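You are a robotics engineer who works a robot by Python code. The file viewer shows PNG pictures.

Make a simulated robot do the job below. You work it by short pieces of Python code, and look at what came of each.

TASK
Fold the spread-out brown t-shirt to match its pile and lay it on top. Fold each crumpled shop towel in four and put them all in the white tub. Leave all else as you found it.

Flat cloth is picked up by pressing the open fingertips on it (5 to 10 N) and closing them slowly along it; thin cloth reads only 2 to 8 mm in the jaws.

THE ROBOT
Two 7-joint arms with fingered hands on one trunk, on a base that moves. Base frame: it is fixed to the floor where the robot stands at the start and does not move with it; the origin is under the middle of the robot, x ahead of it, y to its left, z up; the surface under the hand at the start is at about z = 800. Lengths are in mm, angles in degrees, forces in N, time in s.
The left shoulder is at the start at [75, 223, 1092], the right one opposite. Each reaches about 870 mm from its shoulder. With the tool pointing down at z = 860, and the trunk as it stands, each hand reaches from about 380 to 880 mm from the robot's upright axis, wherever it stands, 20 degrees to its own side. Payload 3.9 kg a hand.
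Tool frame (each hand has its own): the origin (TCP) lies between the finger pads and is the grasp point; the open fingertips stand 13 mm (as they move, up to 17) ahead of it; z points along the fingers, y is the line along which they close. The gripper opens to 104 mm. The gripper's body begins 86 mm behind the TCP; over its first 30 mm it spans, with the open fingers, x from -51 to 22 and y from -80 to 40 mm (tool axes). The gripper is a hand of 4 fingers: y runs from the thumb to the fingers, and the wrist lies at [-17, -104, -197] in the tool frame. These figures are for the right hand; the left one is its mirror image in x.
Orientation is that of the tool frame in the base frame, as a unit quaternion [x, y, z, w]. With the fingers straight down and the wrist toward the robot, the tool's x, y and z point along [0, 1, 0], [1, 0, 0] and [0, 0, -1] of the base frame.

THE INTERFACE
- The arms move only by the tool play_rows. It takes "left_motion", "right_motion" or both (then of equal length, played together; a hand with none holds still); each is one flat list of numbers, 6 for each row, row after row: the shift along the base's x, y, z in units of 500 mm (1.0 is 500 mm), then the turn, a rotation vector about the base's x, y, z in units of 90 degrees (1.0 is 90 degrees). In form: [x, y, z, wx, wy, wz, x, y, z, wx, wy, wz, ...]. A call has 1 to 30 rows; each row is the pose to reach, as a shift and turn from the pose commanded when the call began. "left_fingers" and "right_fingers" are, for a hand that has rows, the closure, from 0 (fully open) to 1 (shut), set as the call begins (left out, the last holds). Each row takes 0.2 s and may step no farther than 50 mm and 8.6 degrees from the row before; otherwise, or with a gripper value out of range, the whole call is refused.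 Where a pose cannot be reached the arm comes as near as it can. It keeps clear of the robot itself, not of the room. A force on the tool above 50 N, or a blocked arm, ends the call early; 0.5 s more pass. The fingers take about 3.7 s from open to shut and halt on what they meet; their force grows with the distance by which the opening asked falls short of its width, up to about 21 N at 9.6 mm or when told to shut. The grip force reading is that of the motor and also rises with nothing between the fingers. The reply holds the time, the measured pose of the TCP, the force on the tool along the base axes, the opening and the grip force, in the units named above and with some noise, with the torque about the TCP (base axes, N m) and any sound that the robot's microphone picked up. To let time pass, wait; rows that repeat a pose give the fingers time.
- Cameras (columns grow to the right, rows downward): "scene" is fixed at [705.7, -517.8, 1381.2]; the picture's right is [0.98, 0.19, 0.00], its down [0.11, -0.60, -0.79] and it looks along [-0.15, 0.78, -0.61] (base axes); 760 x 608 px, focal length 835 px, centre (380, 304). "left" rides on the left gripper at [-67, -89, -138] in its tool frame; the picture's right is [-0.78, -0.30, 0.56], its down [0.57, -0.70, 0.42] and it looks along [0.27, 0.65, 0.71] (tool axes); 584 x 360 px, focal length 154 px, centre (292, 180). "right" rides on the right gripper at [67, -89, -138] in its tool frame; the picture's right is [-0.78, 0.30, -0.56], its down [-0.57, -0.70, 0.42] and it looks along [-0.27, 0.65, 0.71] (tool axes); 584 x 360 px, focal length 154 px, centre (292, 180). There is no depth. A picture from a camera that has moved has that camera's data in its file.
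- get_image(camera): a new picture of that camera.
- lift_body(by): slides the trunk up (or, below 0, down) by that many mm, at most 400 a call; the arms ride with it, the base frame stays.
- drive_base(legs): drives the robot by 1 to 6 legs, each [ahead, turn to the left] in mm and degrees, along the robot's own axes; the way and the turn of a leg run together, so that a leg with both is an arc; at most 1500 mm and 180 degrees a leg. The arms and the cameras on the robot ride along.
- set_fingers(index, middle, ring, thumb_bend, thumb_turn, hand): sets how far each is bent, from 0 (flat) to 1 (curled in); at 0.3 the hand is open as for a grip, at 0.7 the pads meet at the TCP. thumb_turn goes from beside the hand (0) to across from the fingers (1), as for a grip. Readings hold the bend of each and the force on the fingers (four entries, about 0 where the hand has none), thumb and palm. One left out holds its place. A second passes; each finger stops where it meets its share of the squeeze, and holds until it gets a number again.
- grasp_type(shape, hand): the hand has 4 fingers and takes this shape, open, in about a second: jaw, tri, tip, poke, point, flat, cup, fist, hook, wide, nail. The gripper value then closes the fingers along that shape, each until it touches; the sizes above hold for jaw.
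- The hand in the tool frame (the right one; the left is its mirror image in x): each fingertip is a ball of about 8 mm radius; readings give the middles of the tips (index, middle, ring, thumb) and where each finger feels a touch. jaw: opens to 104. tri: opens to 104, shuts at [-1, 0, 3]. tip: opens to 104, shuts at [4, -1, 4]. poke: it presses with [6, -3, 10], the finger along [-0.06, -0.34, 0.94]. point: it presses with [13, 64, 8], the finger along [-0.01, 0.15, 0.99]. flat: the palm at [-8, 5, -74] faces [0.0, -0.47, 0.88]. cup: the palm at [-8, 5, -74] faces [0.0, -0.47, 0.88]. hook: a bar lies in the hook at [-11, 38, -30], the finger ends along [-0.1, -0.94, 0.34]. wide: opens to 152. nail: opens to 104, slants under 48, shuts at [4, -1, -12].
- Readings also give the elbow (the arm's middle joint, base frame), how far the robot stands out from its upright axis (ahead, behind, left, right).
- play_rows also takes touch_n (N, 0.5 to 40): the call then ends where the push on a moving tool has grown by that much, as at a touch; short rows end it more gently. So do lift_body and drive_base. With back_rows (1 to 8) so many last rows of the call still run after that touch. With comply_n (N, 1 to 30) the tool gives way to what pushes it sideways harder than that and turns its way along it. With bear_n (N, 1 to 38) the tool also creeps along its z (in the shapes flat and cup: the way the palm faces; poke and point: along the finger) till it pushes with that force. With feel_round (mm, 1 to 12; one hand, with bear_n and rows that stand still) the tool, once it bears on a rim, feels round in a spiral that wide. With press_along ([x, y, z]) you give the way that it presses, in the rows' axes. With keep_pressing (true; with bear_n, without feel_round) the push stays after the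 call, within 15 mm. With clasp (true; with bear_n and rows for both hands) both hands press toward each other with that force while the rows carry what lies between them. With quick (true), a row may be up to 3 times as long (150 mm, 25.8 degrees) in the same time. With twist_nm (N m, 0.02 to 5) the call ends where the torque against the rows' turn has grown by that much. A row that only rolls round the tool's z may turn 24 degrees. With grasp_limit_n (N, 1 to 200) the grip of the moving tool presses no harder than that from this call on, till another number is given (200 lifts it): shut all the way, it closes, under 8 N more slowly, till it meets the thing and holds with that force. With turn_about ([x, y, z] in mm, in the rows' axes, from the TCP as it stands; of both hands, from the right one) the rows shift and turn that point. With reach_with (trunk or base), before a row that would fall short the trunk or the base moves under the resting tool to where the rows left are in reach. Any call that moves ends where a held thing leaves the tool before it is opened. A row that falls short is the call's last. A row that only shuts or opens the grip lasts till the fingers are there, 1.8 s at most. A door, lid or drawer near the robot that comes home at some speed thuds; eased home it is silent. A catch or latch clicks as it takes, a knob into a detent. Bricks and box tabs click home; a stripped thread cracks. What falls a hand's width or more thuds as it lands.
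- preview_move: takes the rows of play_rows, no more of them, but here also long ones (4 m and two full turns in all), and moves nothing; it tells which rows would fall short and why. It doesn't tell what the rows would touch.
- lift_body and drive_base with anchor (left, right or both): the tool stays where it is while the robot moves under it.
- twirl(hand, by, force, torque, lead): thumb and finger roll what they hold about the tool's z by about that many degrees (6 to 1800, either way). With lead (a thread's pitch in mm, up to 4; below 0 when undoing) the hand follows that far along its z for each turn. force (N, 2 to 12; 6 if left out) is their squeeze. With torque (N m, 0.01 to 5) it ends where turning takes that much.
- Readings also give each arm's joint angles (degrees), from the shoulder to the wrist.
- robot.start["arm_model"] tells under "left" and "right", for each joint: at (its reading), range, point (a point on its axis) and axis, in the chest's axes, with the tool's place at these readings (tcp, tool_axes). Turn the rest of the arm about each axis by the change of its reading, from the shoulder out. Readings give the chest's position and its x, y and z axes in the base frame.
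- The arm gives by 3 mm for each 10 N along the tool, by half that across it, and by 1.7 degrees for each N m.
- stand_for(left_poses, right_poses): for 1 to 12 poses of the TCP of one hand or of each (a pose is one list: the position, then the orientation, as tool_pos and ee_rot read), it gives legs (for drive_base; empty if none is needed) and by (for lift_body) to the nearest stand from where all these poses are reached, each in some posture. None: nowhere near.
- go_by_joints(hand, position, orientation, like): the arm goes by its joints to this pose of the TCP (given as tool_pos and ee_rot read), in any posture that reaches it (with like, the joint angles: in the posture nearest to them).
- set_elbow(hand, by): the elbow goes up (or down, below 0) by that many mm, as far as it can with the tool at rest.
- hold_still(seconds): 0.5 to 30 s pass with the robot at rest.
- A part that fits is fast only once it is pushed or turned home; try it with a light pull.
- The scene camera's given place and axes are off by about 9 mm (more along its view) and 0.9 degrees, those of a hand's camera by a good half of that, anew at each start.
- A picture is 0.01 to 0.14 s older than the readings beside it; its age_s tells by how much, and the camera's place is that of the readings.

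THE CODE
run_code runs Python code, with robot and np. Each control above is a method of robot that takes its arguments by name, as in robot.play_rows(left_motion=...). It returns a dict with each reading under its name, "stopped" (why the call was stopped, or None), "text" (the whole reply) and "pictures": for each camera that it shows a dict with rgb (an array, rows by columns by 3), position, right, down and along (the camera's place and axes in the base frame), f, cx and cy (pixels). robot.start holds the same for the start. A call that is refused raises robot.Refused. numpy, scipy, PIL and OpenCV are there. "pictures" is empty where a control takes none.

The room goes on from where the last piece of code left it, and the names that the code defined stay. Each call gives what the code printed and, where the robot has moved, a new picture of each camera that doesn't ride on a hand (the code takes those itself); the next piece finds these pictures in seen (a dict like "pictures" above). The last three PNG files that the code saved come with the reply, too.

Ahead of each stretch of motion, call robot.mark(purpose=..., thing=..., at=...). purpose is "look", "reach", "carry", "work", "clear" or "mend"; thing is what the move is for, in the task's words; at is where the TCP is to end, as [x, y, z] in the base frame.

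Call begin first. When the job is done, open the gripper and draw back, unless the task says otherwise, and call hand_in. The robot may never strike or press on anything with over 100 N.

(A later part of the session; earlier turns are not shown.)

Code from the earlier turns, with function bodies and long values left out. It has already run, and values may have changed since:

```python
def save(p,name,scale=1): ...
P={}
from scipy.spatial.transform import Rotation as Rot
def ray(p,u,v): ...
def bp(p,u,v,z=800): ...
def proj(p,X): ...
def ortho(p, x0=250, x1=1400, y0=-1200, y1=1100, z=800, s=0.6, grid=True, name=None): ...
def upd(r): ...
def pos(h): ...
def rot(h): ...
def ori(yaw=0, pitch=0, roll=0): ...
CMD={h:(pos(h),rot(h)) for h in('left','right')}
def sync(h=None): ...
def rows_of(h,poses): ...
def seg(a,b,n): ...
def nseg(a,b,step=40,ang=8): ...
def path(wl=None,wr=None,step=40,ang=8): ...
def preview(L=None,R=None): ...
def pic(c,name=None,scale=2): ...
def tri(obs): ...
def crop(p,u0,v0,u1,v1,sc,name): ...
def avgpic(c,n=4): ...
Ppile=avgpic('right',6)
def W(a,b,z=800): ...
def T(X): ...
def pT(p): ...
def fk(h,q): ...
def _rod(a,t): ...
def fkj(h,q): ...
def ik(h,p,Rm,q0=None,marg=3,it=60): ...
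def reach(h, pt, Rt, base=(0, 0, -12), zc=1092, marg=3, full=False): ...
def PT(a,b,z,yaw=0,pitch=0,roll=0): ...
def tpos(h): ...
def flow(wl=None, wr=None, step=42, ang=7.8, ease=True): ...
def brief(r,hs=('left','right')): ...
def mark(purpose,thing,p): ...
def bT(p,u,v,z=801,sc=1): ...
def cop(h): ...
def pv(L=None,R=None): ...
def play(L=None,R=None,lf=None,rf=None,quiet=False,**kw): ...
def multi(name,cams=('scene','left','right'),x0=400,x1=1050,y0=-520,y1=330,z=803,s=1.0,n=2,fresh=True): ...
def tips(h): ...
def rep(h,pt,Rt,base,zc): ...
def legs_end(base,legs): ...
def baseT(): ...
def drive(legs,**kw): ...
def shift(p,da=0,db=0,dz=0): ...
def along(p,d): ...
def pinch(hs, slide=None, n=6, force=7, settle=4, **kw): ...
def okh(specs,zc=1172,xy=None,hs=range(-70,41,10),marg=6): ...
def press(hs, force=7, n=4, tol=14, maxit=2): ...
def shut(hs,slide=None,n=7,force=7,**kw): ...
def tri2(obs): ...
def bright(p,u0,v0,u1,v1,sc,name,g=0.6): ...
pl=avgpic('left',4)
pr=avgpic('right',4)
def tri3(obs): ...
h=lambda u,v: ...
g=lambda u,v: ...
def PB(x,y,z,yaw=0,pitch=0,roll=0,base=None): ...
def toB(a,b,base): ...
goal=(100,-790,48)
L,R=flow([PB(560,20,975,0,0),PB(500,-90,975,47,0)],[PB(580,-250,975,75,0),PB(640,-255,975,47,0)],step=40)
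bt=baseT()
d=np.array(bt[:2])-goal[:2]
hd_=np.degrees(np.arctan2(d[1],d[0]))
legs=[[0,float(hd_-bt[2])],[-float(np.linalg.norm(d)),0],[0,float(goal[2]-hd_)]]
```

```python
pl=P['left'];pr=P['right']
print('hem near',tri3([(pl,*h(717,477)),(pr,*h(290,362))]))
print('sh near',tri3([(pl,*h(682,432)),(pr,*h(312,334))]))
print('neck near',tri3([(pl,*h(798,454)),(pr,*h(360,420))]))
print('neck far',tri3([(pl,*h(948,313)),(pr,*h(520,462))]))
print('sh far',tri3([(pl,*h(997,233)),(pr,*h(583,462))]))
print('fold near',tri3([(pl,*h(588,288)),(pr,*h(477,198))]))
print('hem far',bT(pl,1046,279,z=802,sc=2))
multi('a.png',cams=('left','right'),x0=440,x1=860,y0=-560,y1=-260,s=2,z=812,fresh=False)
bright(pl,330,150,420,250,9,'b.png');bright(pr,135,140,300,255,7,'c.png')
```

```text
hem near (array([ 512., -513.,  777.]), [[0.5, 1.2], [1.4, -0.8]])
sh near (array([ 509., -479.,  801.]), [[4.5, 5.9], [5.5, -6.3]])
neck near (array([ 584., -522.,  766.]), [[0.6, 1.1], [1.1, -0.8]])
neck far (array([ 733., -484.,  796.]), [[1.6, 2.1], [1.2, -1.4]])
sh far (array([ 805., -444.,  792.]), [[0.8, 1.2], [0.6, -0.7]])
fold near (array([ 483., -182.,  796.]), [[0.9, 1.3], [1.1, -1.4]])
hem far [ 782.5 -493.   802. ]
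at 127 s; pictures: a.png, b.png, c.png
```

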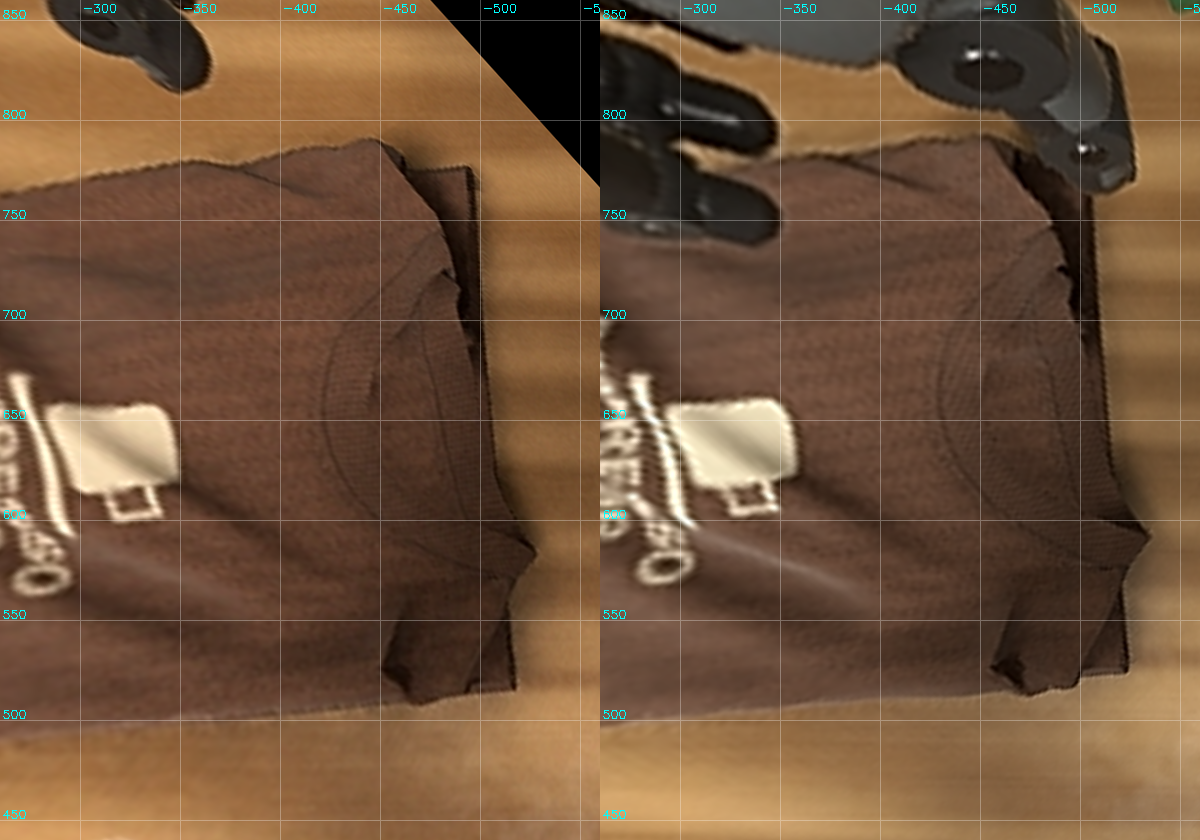

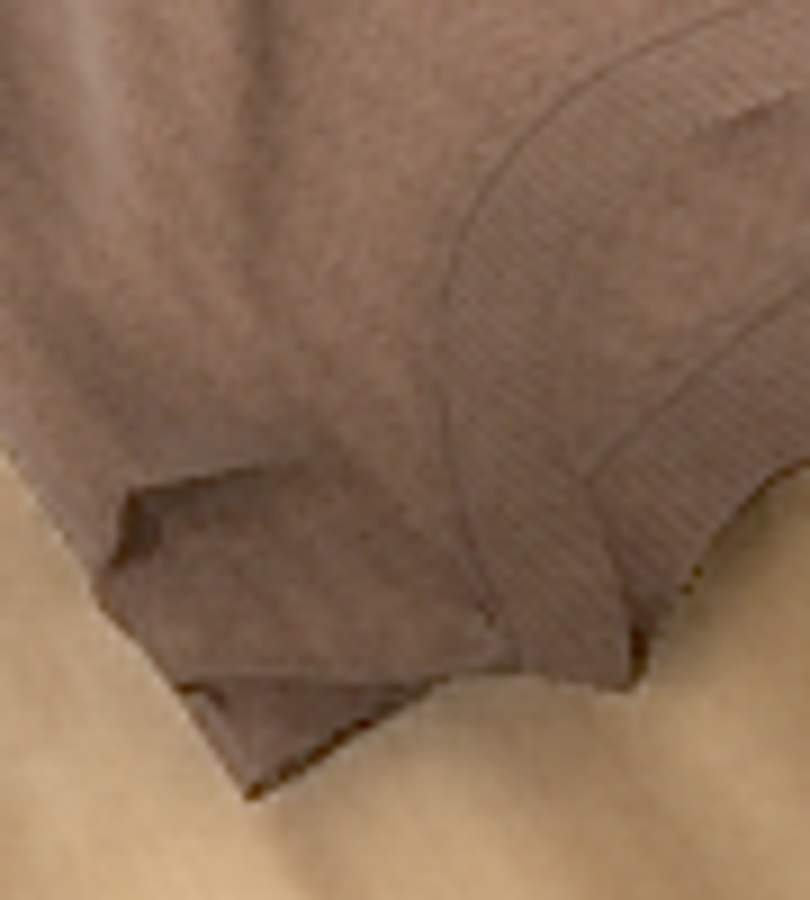

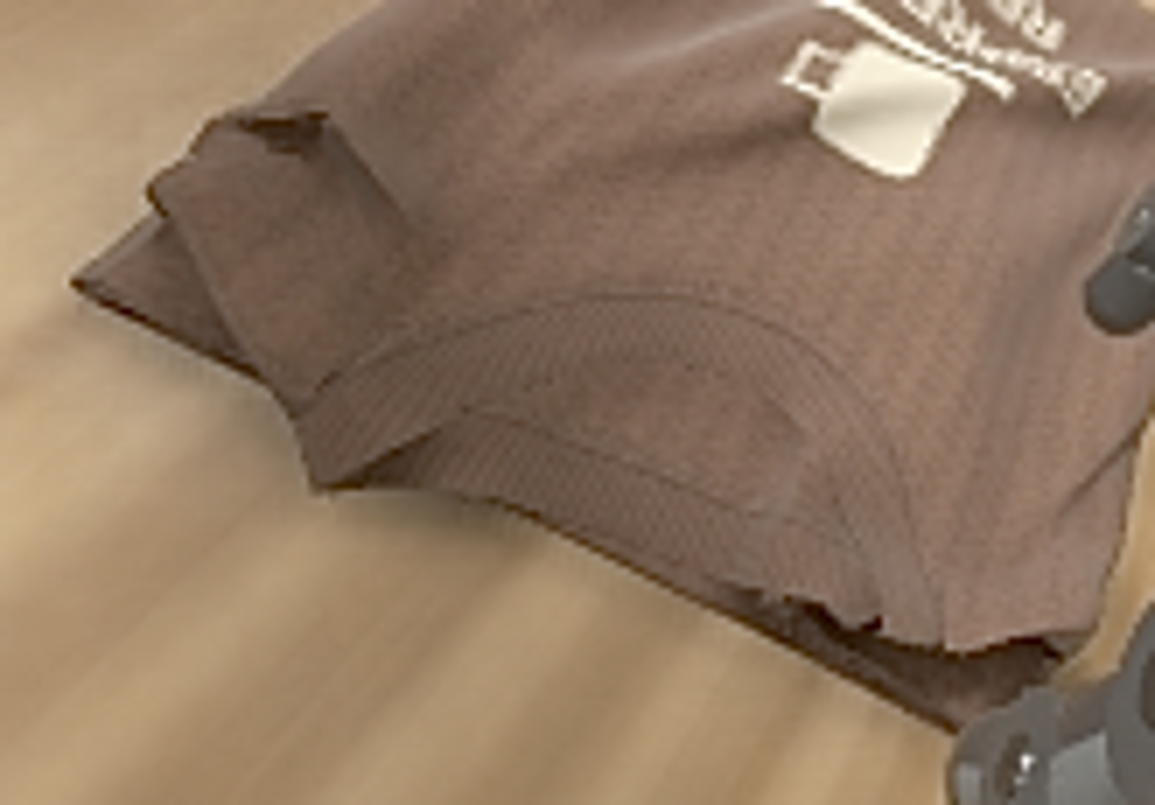

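```python
gl=PT(537,-458,823,95,4); gr=PT(750,-440,821,95,4)
L,R=flow([PT(530,-465,880,95,4),gl],[PT(742,-450,880,95,4),gr],step=28)
if pv(L,R):
    mark('reach','brown t-shirt',gl)
    play(L,R,lf=0.18,rf=0.18)
    press(('left','right'),force=9,n=5,tol=20)
    save(avgpic('left',2),'b.png',2);save(avgpic('right',2),'c.png',2)
    print(tips('left'),tips('right'))
```

```text
every row is in reach
t=129.4 stopped=None
  left: T=[ 536.7 -458.1  823.1] F=[-0.4, -0.1, 0.5] w=85.9 gf=0.0 ff=[0.0, 0.0, 0.0, 0.0, 0.1, 0.1] elbowT=[ 233. -437. 1140.]
  right: T=[ 750.  -440.   821.2] F=[0.1, 0.0, 0.9] w=85.6 gf=0.1 ff=[0.0, 0.0, 0.0, 0.1, 0.0, 0.0] elbowT=[ 542. -817. 1052.]
t=130.8 stopped=None
  left: T=[ 536.5 -457.   815.5] F=[0.8, -0.3, 6.6] w=85.3 gf=0.1 ff=[0.0, 0.0, 0.1, 0.0, 0.1, 0.0] elbowT=[ 233. -439. 1135.]
  right: T=[ 749.5 -439.5  814.1] F=[0.3, -0.1, 6.4] w=85.2 gf=0.1 ff=[0.1, 0.0, 0.1, 0.0, 0.1, 0.0] elbowT=[ 540. -813. 1051.]
{'left': array([ -8., -21.]), 'right': array([  0., -39.])}
t=132.1 stopped=None
  left: T=[ 537.1 -456.5  814.6] F=[-0.6, -0.6, 9.1] w=85.8 gf=0.0 ff=[0.1, 0.1, 0.0, 0.1, 0.0, 0.0] elbowT=[ 231. -434. 1134.]
  right: T=[ 749.4 -438.7  813.4] F=[1.0, -0.3, 7.4] w=86.5 gf=0.1 ff=[0.0, 0.1, 0.0, 0.1, 0.1, 0.0] elbowT=[ 540. -804. 1055.]
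{'left': array([-2.,  0.]), 'right': array([ 4., 15.])}
[[ 544. -405.  813.]
 [ 523. -406.  813.]
 [ 499. -410.  815.]
 [ 542. -507.  810.]] [[ 735. -390.  811.]
 [ 756. -388.  811.]
 [ 779. -387.  815.]
 [ 754. -489.  809.]]
at 132 s; pictures: scene, b.png, c.png
```

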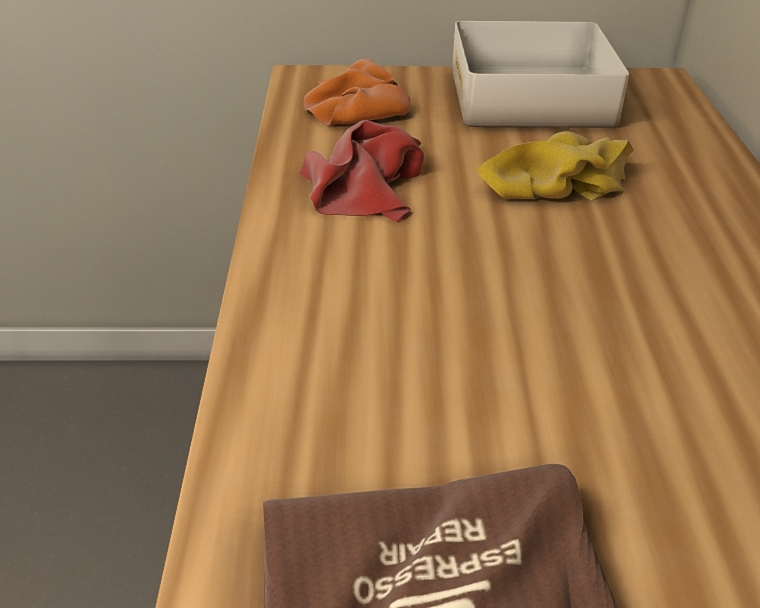

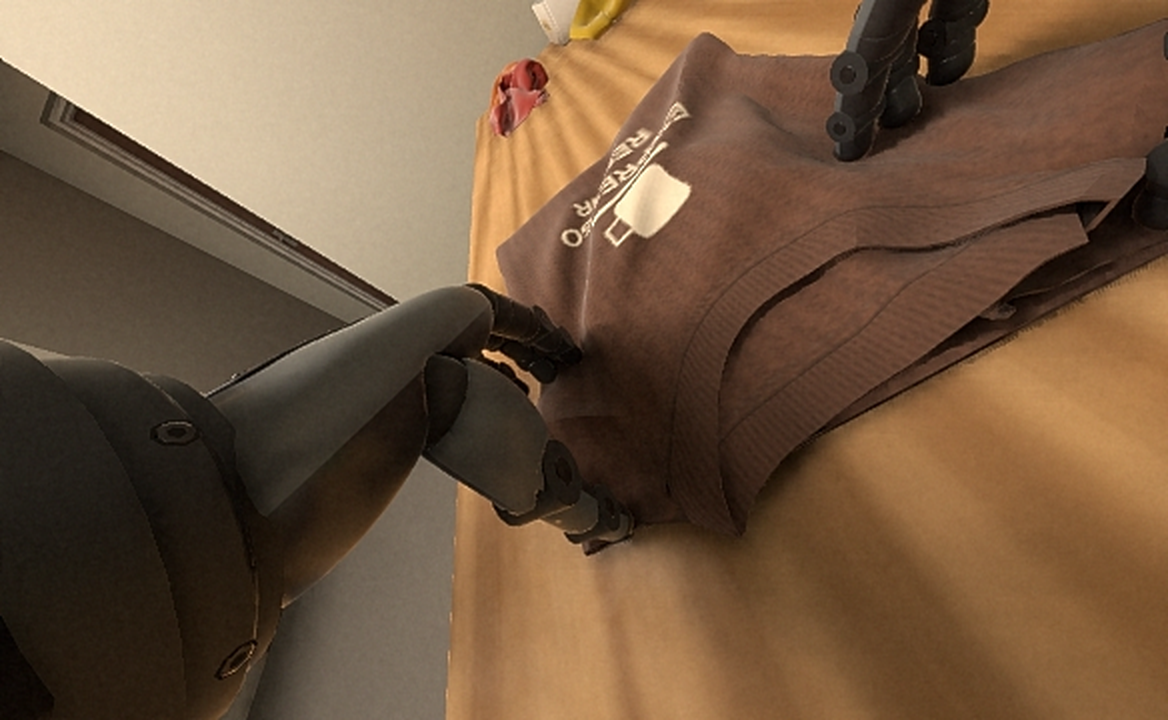

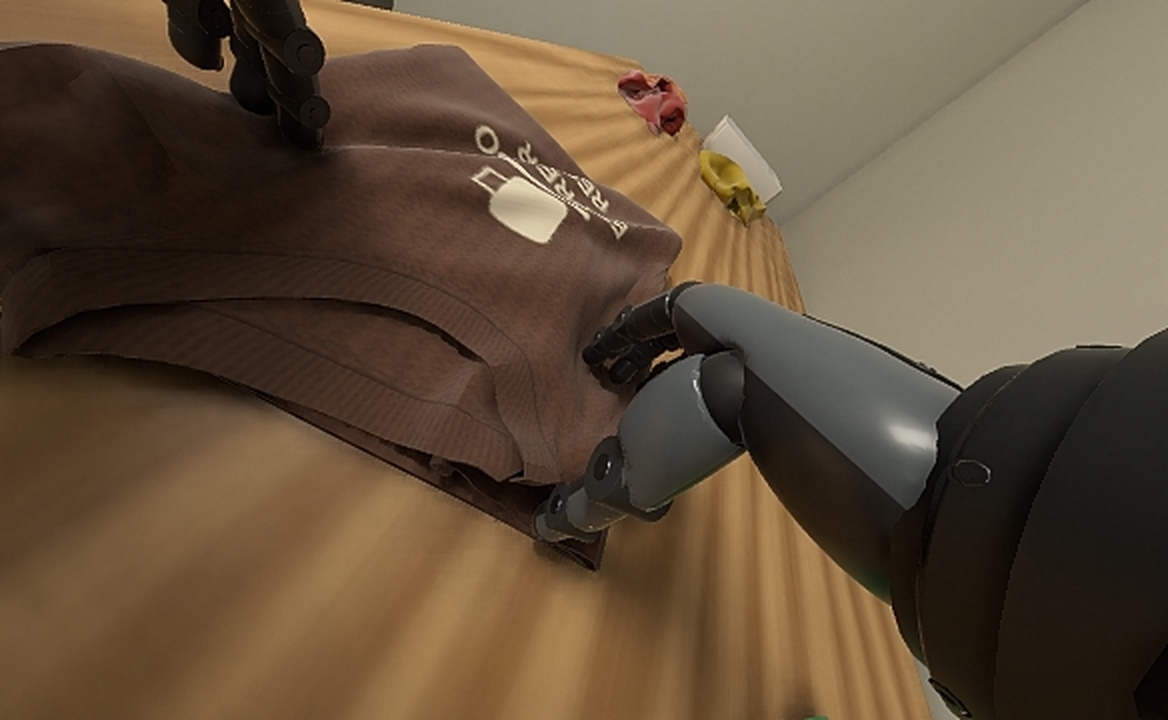

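```python
mark('carry','brown t-shirt',PT(545,-718,850))
shut(('left','right'),n=15,force=9)
L,R=flow([PT(535,-445,880,95,6)],[PT(750,-427,880,95,6)],step=18); play(L,R)
save(avgpic('left',2),'b.png',2);save(avgpic('right',2),'c.png',2)
```

```text
t=136.1 stopped=None
  left: T=[ 536.6 -455.   815.5] F=[0.3, 1.0, 10.5] w=13.5 gf=14.5 ff=[0.0, 0.0, 0.0, 0.0, 0.0, 0.0] elbowT=[ 231. -434. 1134.]
  right: T=[ 748.3 -436.3  815.2] F=[-0.7, 3.1, 10.6] w=14.2 gf=0.1 ff=[0.0, 0.0, 0.0, 0.0, 0.0, 0.1] elbowT=[ 539. -802. 1056.]
{'left': array([-3., 14.]), 'right': array([5., 5.])}
t=137.7 stopped=None
  left: T=[ 535.3 -446.3  879.5] F=[0.2, 0.4, 0.0] w=13.7 gf=20.4 ff=[0.1, 0.0, 0.1, 0.0, 0.0, 0.0] elbowT=[ 229. -421. 1171.]
  right: T=[ 751.8 -430.4  877.9] F=[-0.3, 0.3, 0.4] w=8.6 gf=20.7 ff=[0.0, 0.0, 0.1, 0.1, 0.1, 0.0] elbowT=[ 549. -821. 1068.]
at 138 s; pictures: scene, b.png, c.png
```

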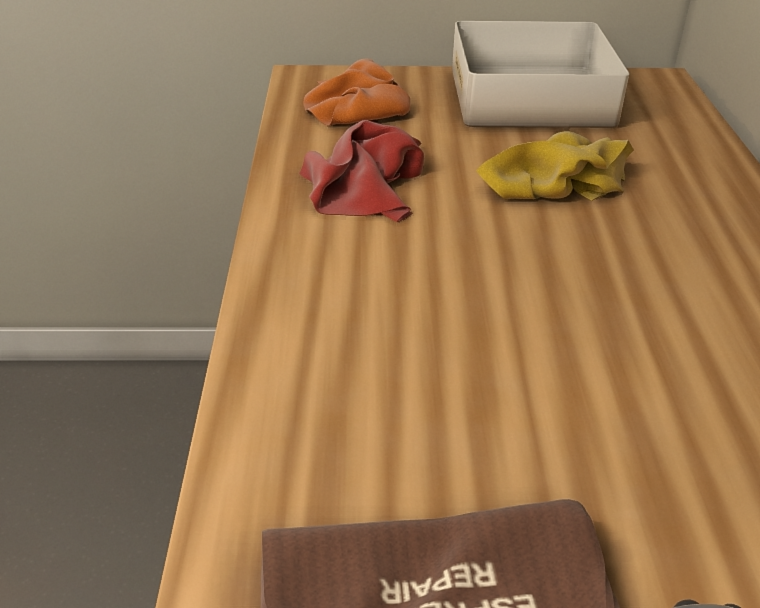

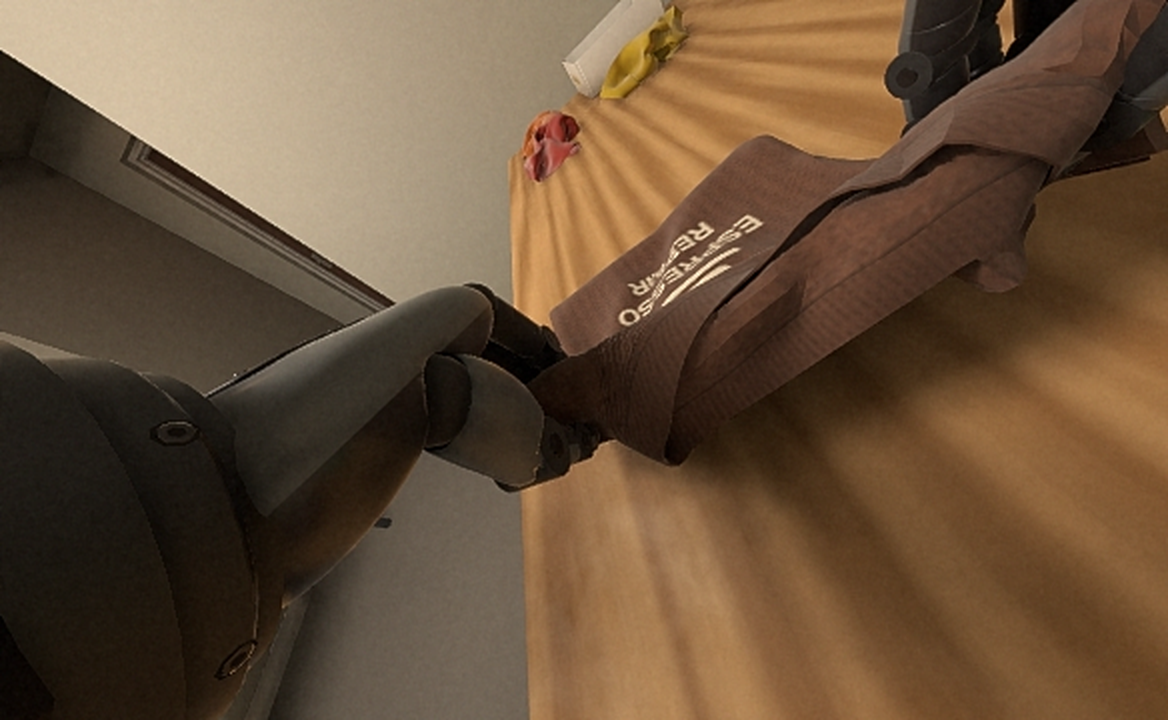

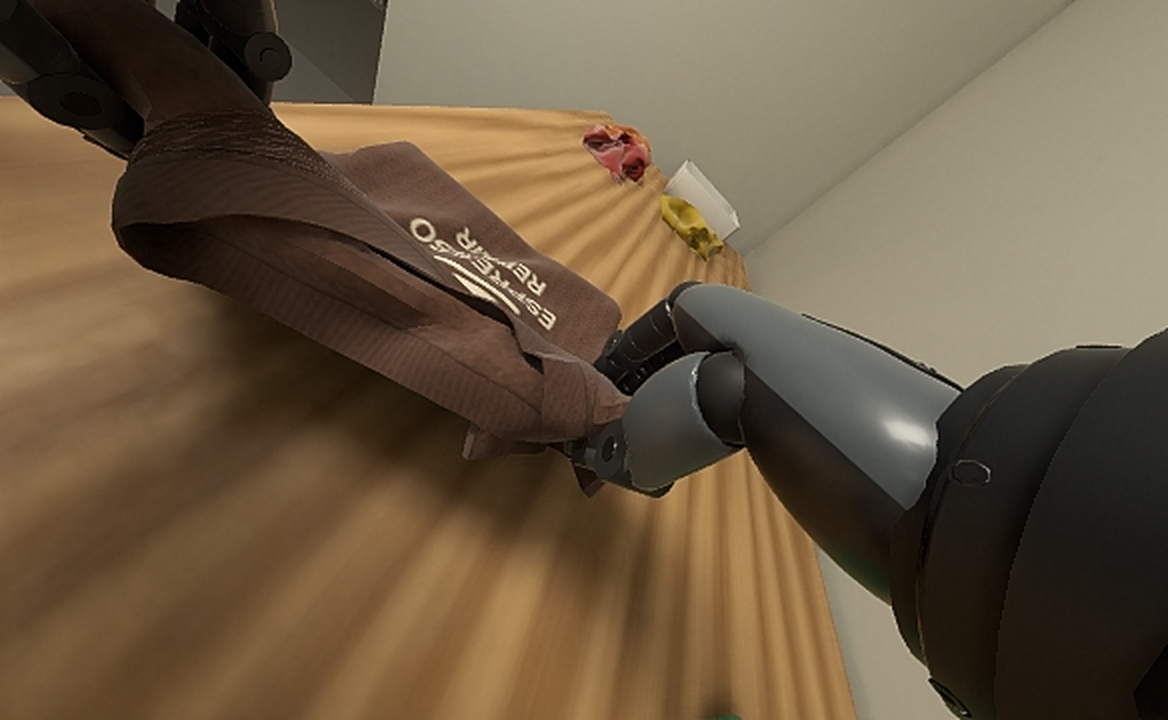

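```python
bt=baseT()
wl=[PT(528,-400,990,90,10),PB(650,64,1105,0,15)]
wr=[PT(745,-400,990,90,10),PB(650,-154,1105,0,15)]
mid=(T(wl[0][0])+T(wr[0][0])+T(wl[1][0])+T(wr[1][0]))/4; ym=(90+bt[2])/2
dv=109*np.array([-np.sin(np.radians(ym)),np.cos(np.radians(ym))])
wl.insert(1,PT(*(mid[:2]+dv),1075,ym,13)); wr.insert(1,PT(*(mid[:2]-dv),1075,ym,13))
L,R=flow(wl,wr,step=32,ang=6)
print([round(np.linalg.norm(a[0]-b[0])) for a,b in zip(L,R)])
if pv(L,R):
    play(L,R)
    save(pic('scene'),'a.png',1)
    drive([[0,-bt[2]]])
    save(avgpic('left',2),'b.png',2);save(avgpic('right',2),'c.png',2)
```

```text
[218, 219, 219, 218, 216, 216, 216, 218, 218, 218, 218, 218, 218]
every row is in reach
t=141.1 stopped=None
  left: T=[ 482.4 -286.7 1103.4] F=[-0.2, -0.5, -0.4] w=13.4 gf=20.6 ff=[0.0, 0.0, 0.0, 0.1, 0.0, 0.0] elbowT=[  23. -303. 1286.]
  right: T=[ 636.4 -437.7 1105.1] F=[-0.9, 0.8, -0.8] w=8.1 gf=20.6 ff=[0.0, 0.1, 0.0, 0.0, 0.0, 0.1] elbowT=[ 568. -864. 1095.]
t=144.4 stopped=None
  left: T=[ 721.1 -725.9 1103.5] F=[-0.2, -0.6, -0.8] w=13.3 gf=21.2 ff=[0.0, 0.0, 0.0, 0.1, 0.1, 0.0] elbowT=[ 384. -410. 1285.]
  right: T=[ 723.  -942.2 1103.9] F=[-0.4, 0.9, -0.8] w=7.2 gf=21.0 ff=[0.0, 0.1, 0.0, 0.0, 0.0, 0.2] elbowT=[  372. -1192.  1095.]
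base [ 7.00e+01 -7.93e+02  2.00e-01]
at 145 s; pictures: scene, a.png, b.png, c.png
```

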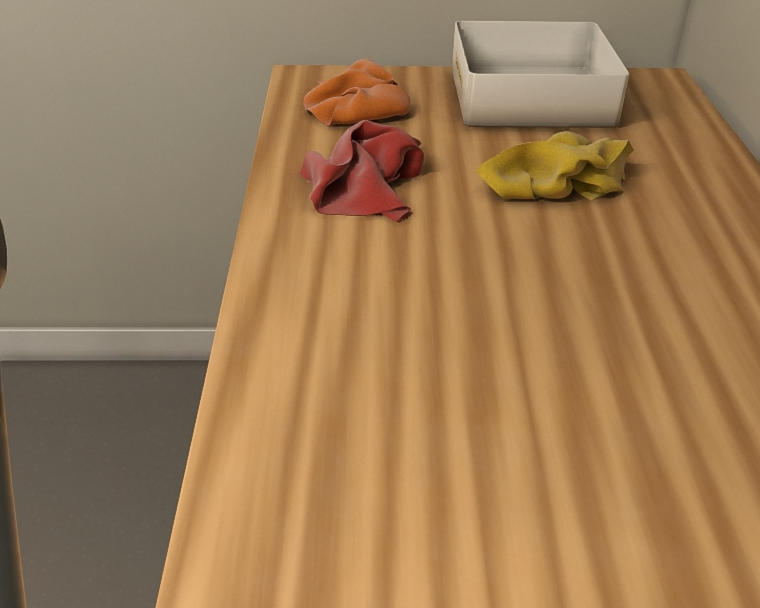

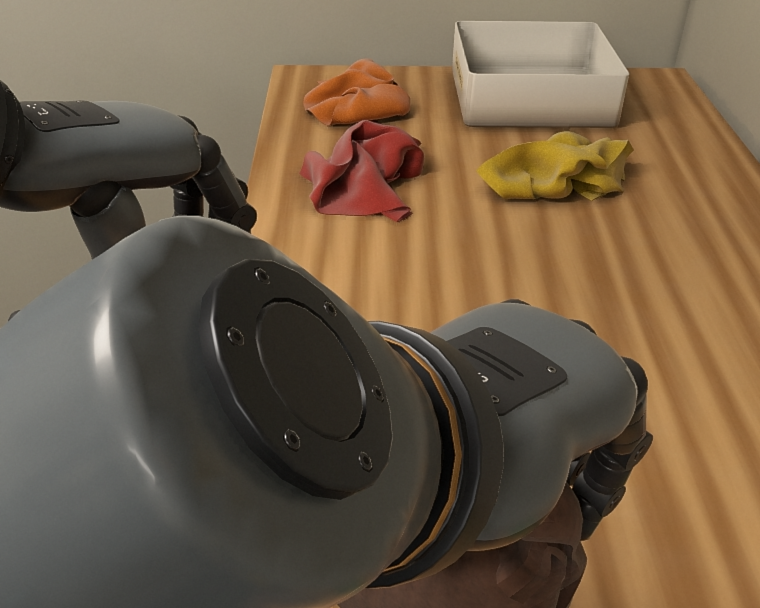

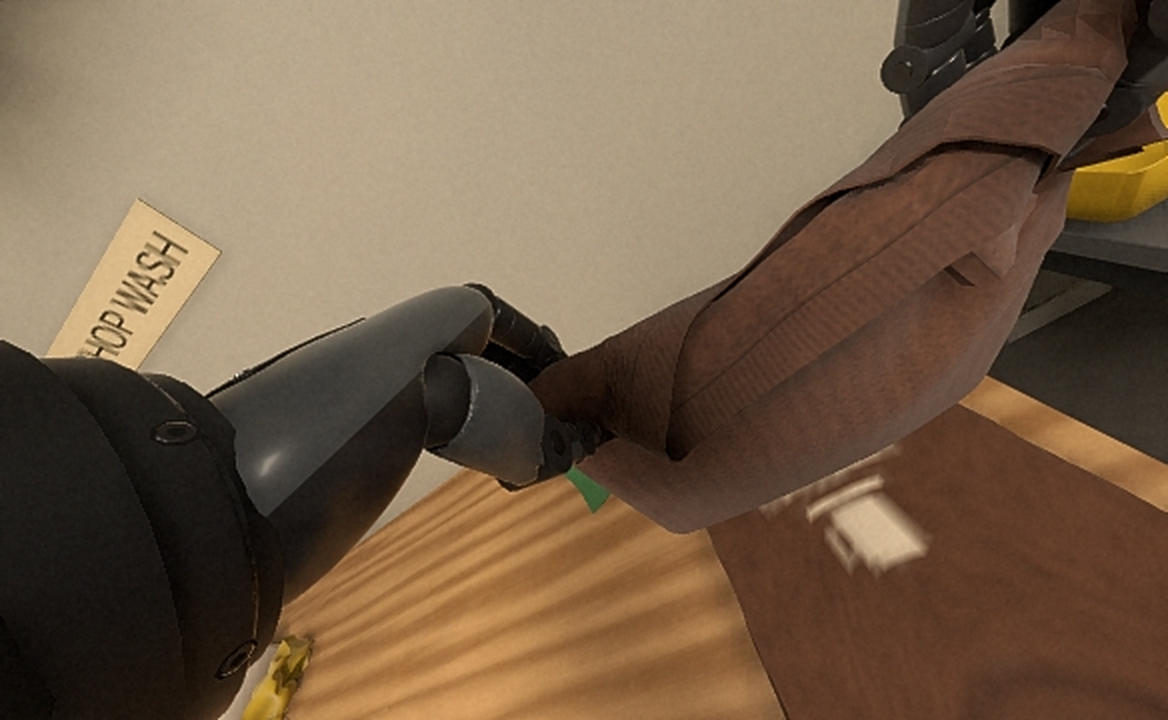

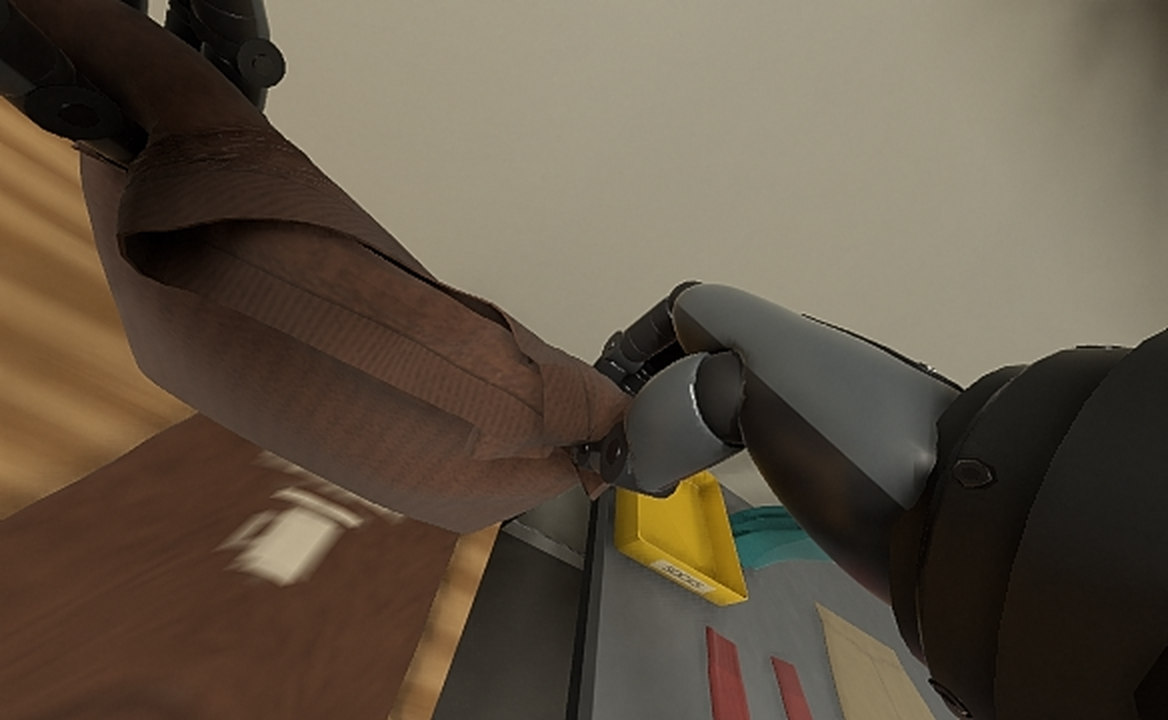

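```python
pl=P['left'];pr=P['right']
print('bottom left',tri3([(pl,*h(685,532)),(pr,*h(140,372))]))
print('bottom right',tri3([(pl,*h(982,378)),(pr,*h(470,533))]))
print('pile left edge',bT(pl,710,532,826,2),bT(pl,785,718,826,2),bT(pr,197,413,826,2),bT(pr,0,520,826,2))
print('pile right edge',bT(pl,962,403,826,2),bT(pl,1166,514,826,2),bT(pr,461,535,826,2),bT(pr,388,718,826,2))
print('cup',tri3([(pl,*h(880,535)),(pr,*h(290,545))]))
```

```text
bottom left (array([ 727., -698.,  912.]), [[0.1, 0.3], [0.4, -0.3]])
bottom right (array([ 740., -964.,  886.]), [[2.5, 1.5], [0.8, -1.8]])
pile left edge [ 752.2 -699.1  826. ] [ 612.7 -690.9  826. ] [ 752.4 -703.6  826. ] [ 651.7 -697.3  826. ]
pile right edge [ 758.2 -966.9  826. ] [ 649.6 -973.   826. ] [ 755.4 -971.7  826. ] [ 618.5 -978.9  826. ]
cup (array([ 697., -837.,  808.]), [[0.2, 0.3], [0.2, -0.3]])
at 145 s; pictures: none, as the robot has not moved
```

```python
def pair(a,z,p,bc=-837,da=0): return PT(a+da,bc+109,z,0,p),PT(a-da,bc-109,z+2*da,0,p)
ws=[pair(845,1075,20,da=4),pair(848,1035,22,da=5),pair(790,1000,22,da=5),pair(715,945,18,da=5),pair(668,890,14,da=4)]
L,R=flow([w[0] for w in ws],[w[1] for w in ws],step=26,ang=6)
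if pv(L,R):
    play(L,R)
    multi('a.png',cams=('left','right'),x0=560,x1=920,y0=-1020,y1=-650,s=1.7,z=835)
    save(P['left'],'b.png',2);save(P['right'],'c.png',2)
```

```text
every row is in reach
t=148.4 stopped=None
  left: T=[ 671.8 -728.3  889.7] F=[0.4, -0.3, -0.3] w=13.2 gf=20.5 ff=[0.0, 0.0, 0.0, 0.1, 0.1, 0.1] elbowT=[ 401. -408. 1179.]
  right: T=[ 663.6 -945.8  897.2] F=[0.6, 1.7, -0.5] w=7.0 gf=20.9 ff=[0.0, 0.1, 0.0, 0.0, 0.1, 0.0] elbowT=[  282. -1216.  1010.]
at 149 s; pictures: scene, a.png, b.png, c.png
```

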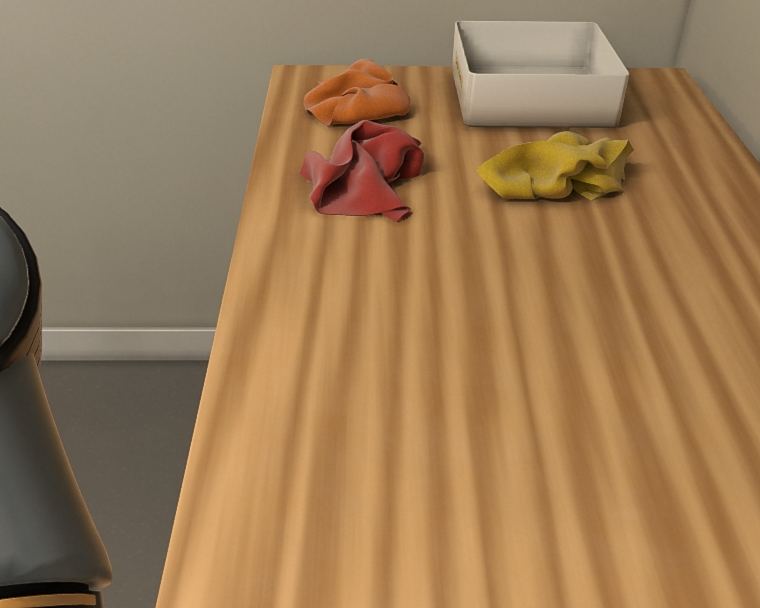

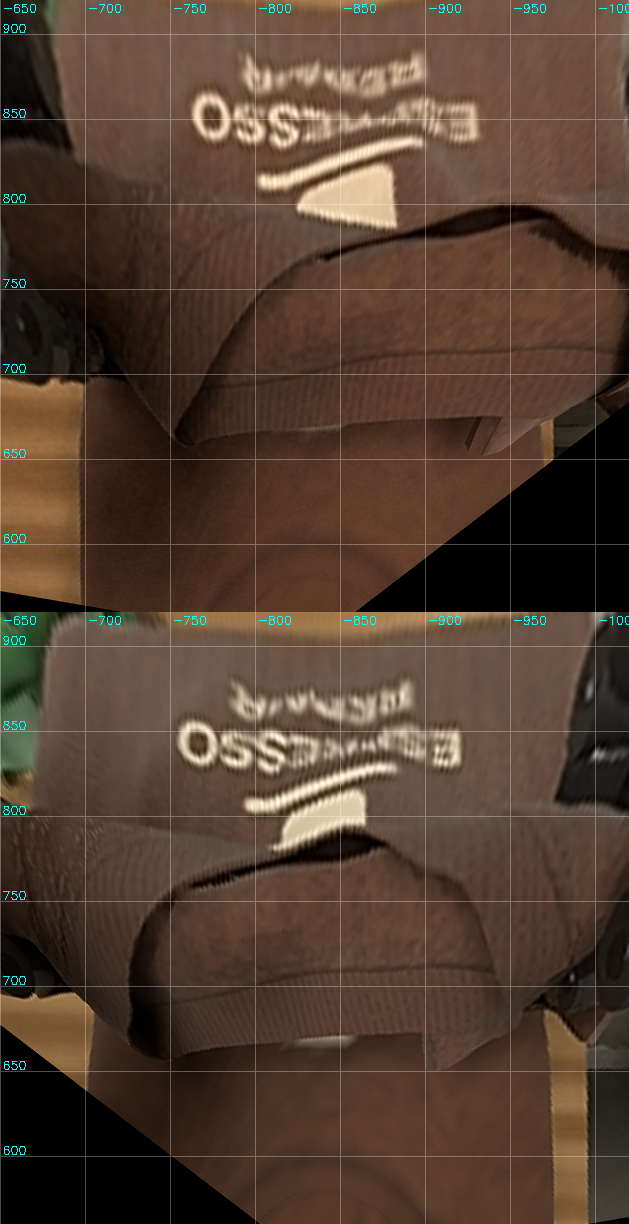

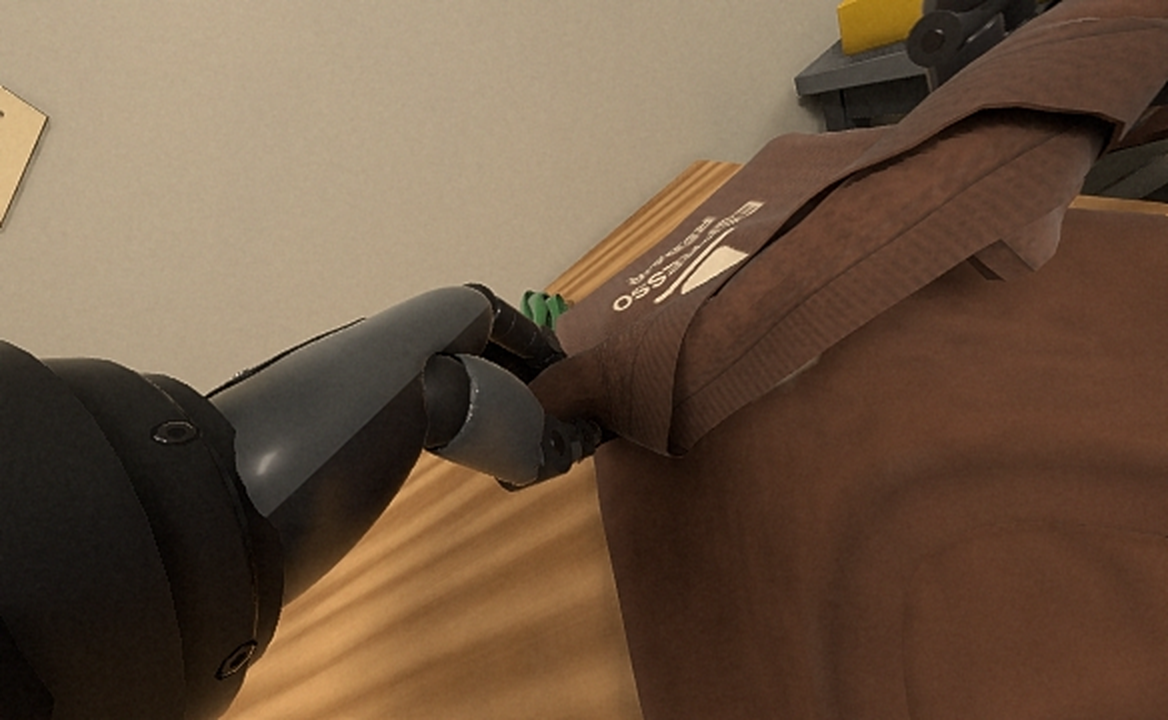

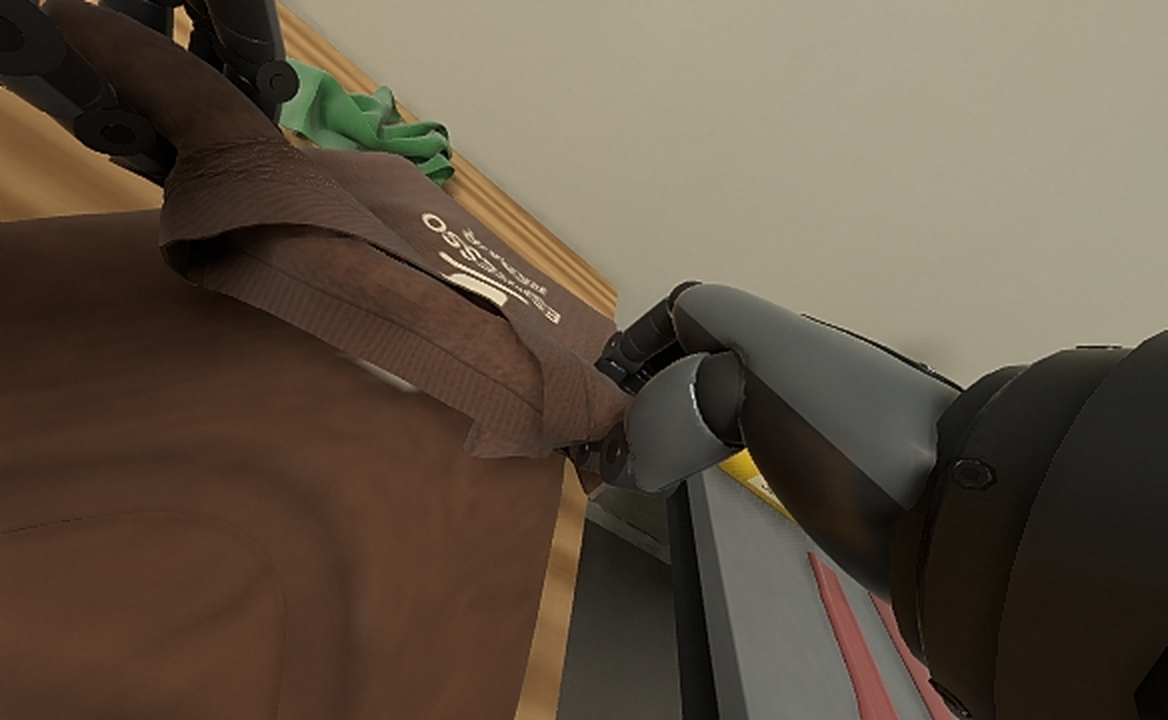

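```python
pl=P['left'];pr=P['right']
print('O',tri3([(pl,*h(625,301)),(pr,*h(433,222))]))
print('E',tri3([(pl,*h(755,208)),(pr,*h(552,314))]))
print('far left',tri3([(pl,*h(560,318)),(pr,*h(398,156))]))
print('far right',tri3([(pl,*h(778,136)),(pr,*h(620,325))]))
print('saucer',tri3([(pl,*h(655,302)),(pr,*h(441,255))]),tri3([(pl,*h(735,229)),(pr,*h(528,302))]))
```

```text
O (array([ 803., -781.,  860.]), [[0.5, 0.6], [0.4, -0.7]])
E (array([ 802., -907.,  857.]), [[-0.1, -0.2], [-0.1, 0.1]])
far left (array([ 861., -710.,  860.]), [[0.6, 0.6], [0.4, -1.0]])
far right (array([ 906., -996.,  847.]), [[0.2, 0.3], [0.1, -0.2]])
saucer (array([ 790., -802.,  847.]), [[0.8, 0.9], [0.6, -1.0]]) (array([ 788., -882.,  861.]), [[0.0, 0.0], [0.0, -0.0]])
at 149 s; pictures: none, as the robot has not moved
```

```python
ws=[pair(648,872,10,bc=-835,da=2),pair(632,853,4,bc=-835,da=2)]
L,R=flow([w[0] for w in ws],[(w[1][0]-[0,0,4],w[1][1]) for w in ws],step=14,ang=5)
if pv(L,R):
    play(L,R)
    save(avgpic('left',2),'b.png',2);save(avgpic('right',2),'c.png',2)
```

```text
every row is in reach
t=150.3 stopped=None
  left: T=[ 634.8 -726.1  857.1] F=[3.3, 0.4, 6.8] w=13.3 gf=21.0 ff=[0.1, 0.0, 0.0, 0.0, 0.0, 0.0] elbowT=[ 398. -405. 1173.]
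  right: T=[ 631.8 -942.3  859.3] F=[4.2, 2.7, 8.9] w=7.1 gf=21.6 ff=[0.1, 0.0, 0.0, 0.0, 0.0, 0.1] elbowT=[  278. -1217.  1008.]
at 150 s; pictures: scene, b.png, c.png
```

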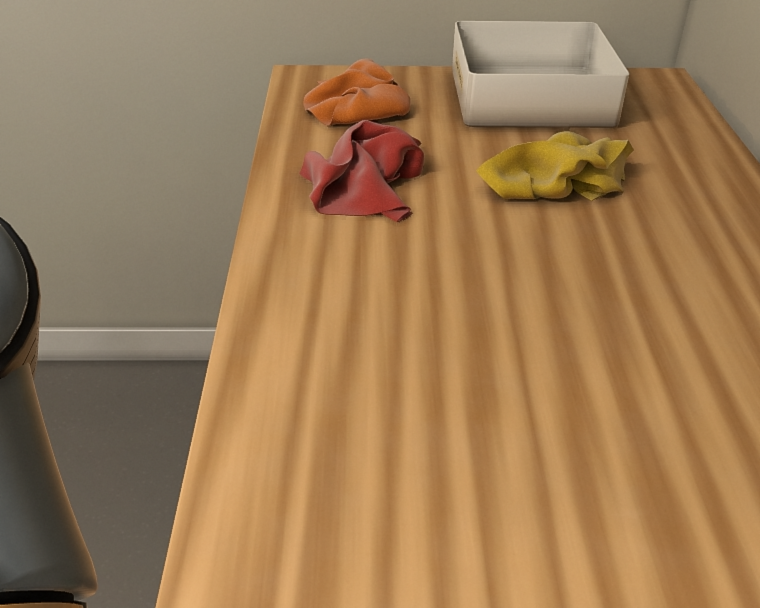

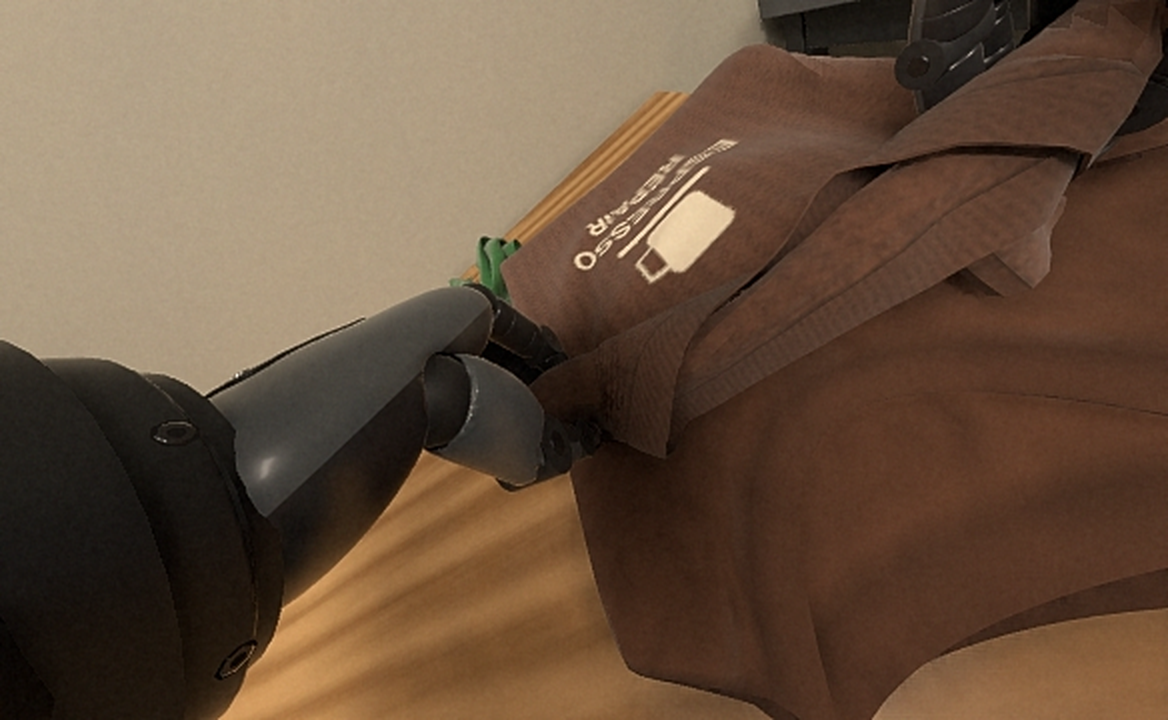

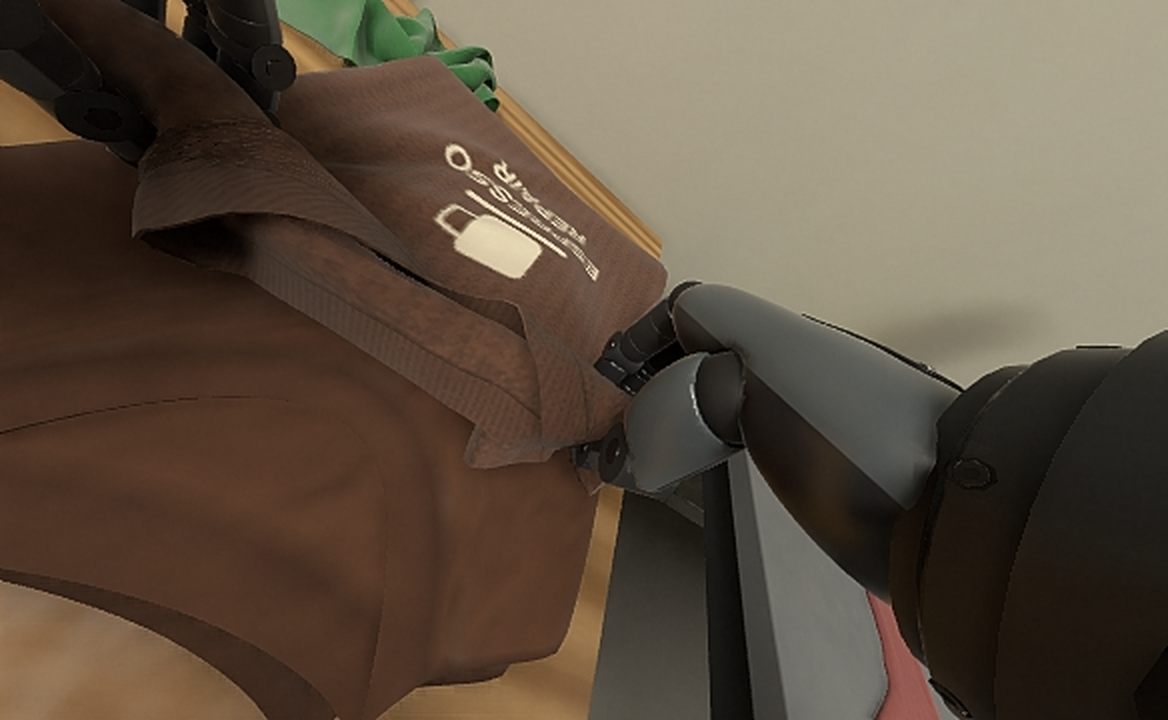

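```python
pl=P['left'];pr=P['right']
print('neck r',bT(pr,392,718,822,2),'sh r',bT(pr,557,653,830,2),'sh l',bT(pl,630,670,830,2), cop('left'),cop('right'))
mark('clear','brown t-shirt',PT(595,-726,900))
sync()
for hh_ in('left','right'): CMD[hh_]=(CMD[hh_][0]-[0,0,3],CMD[hh_][1])
L=seg(CMD['left'],shift(CMD['left'],-38),13); R=seg(CMD['right'],shift(CMD['right'],-40),13)
r=play(L+[L[-1]],R+[R[-1]],lf=0.17,rf=0.17,bear_n=3)
print(cop('left'),cop('right'),tips('left'),tips('right'))
save(avgpic('left',2),'b.png',2);save(avgpic('right',2),'c.png',2)
```

```text
neck r [ 508.7 -921.7  822. ] sh r [ 539.1 -975.1  830. ] sh l [ 534.6 -700.7  830. ] [-10.  25.] [-12.  19.]
t=153.7 stopped=None
  left: T=[ 597.  -725.4  851. ] F=[2.0, 0.2, 3.0] w=85.6 gf=0.1 ff=[0.1, 0.0, 0.0, 0.1, 0.5, 0.0] elbowT=[ 391. -394. 1166.]
  right: T=[ 591.2 -943.4  851.9] F=[2.6, 1.1, 3.4] w=87.2 gf=0.2 ff=[0.1, 0.0, 0.0, 0.0, 0.2, 0.0] elbowT=[  251. -1229.  1004.]
[-1. 54.] [-24.  43.] [[ 648. -736.  851.]
 [ 648. -714.  850.]
 [ 648. -692.  855.]
 [ 545. -725.  844.]] [[ 642. -932.  851.]
 [ 641. -954.  852.]
 [ 642. -978.  856.]
 [ 540. -943.  845.]]
at 154 s; pictures: scene, b.png, c.png
```

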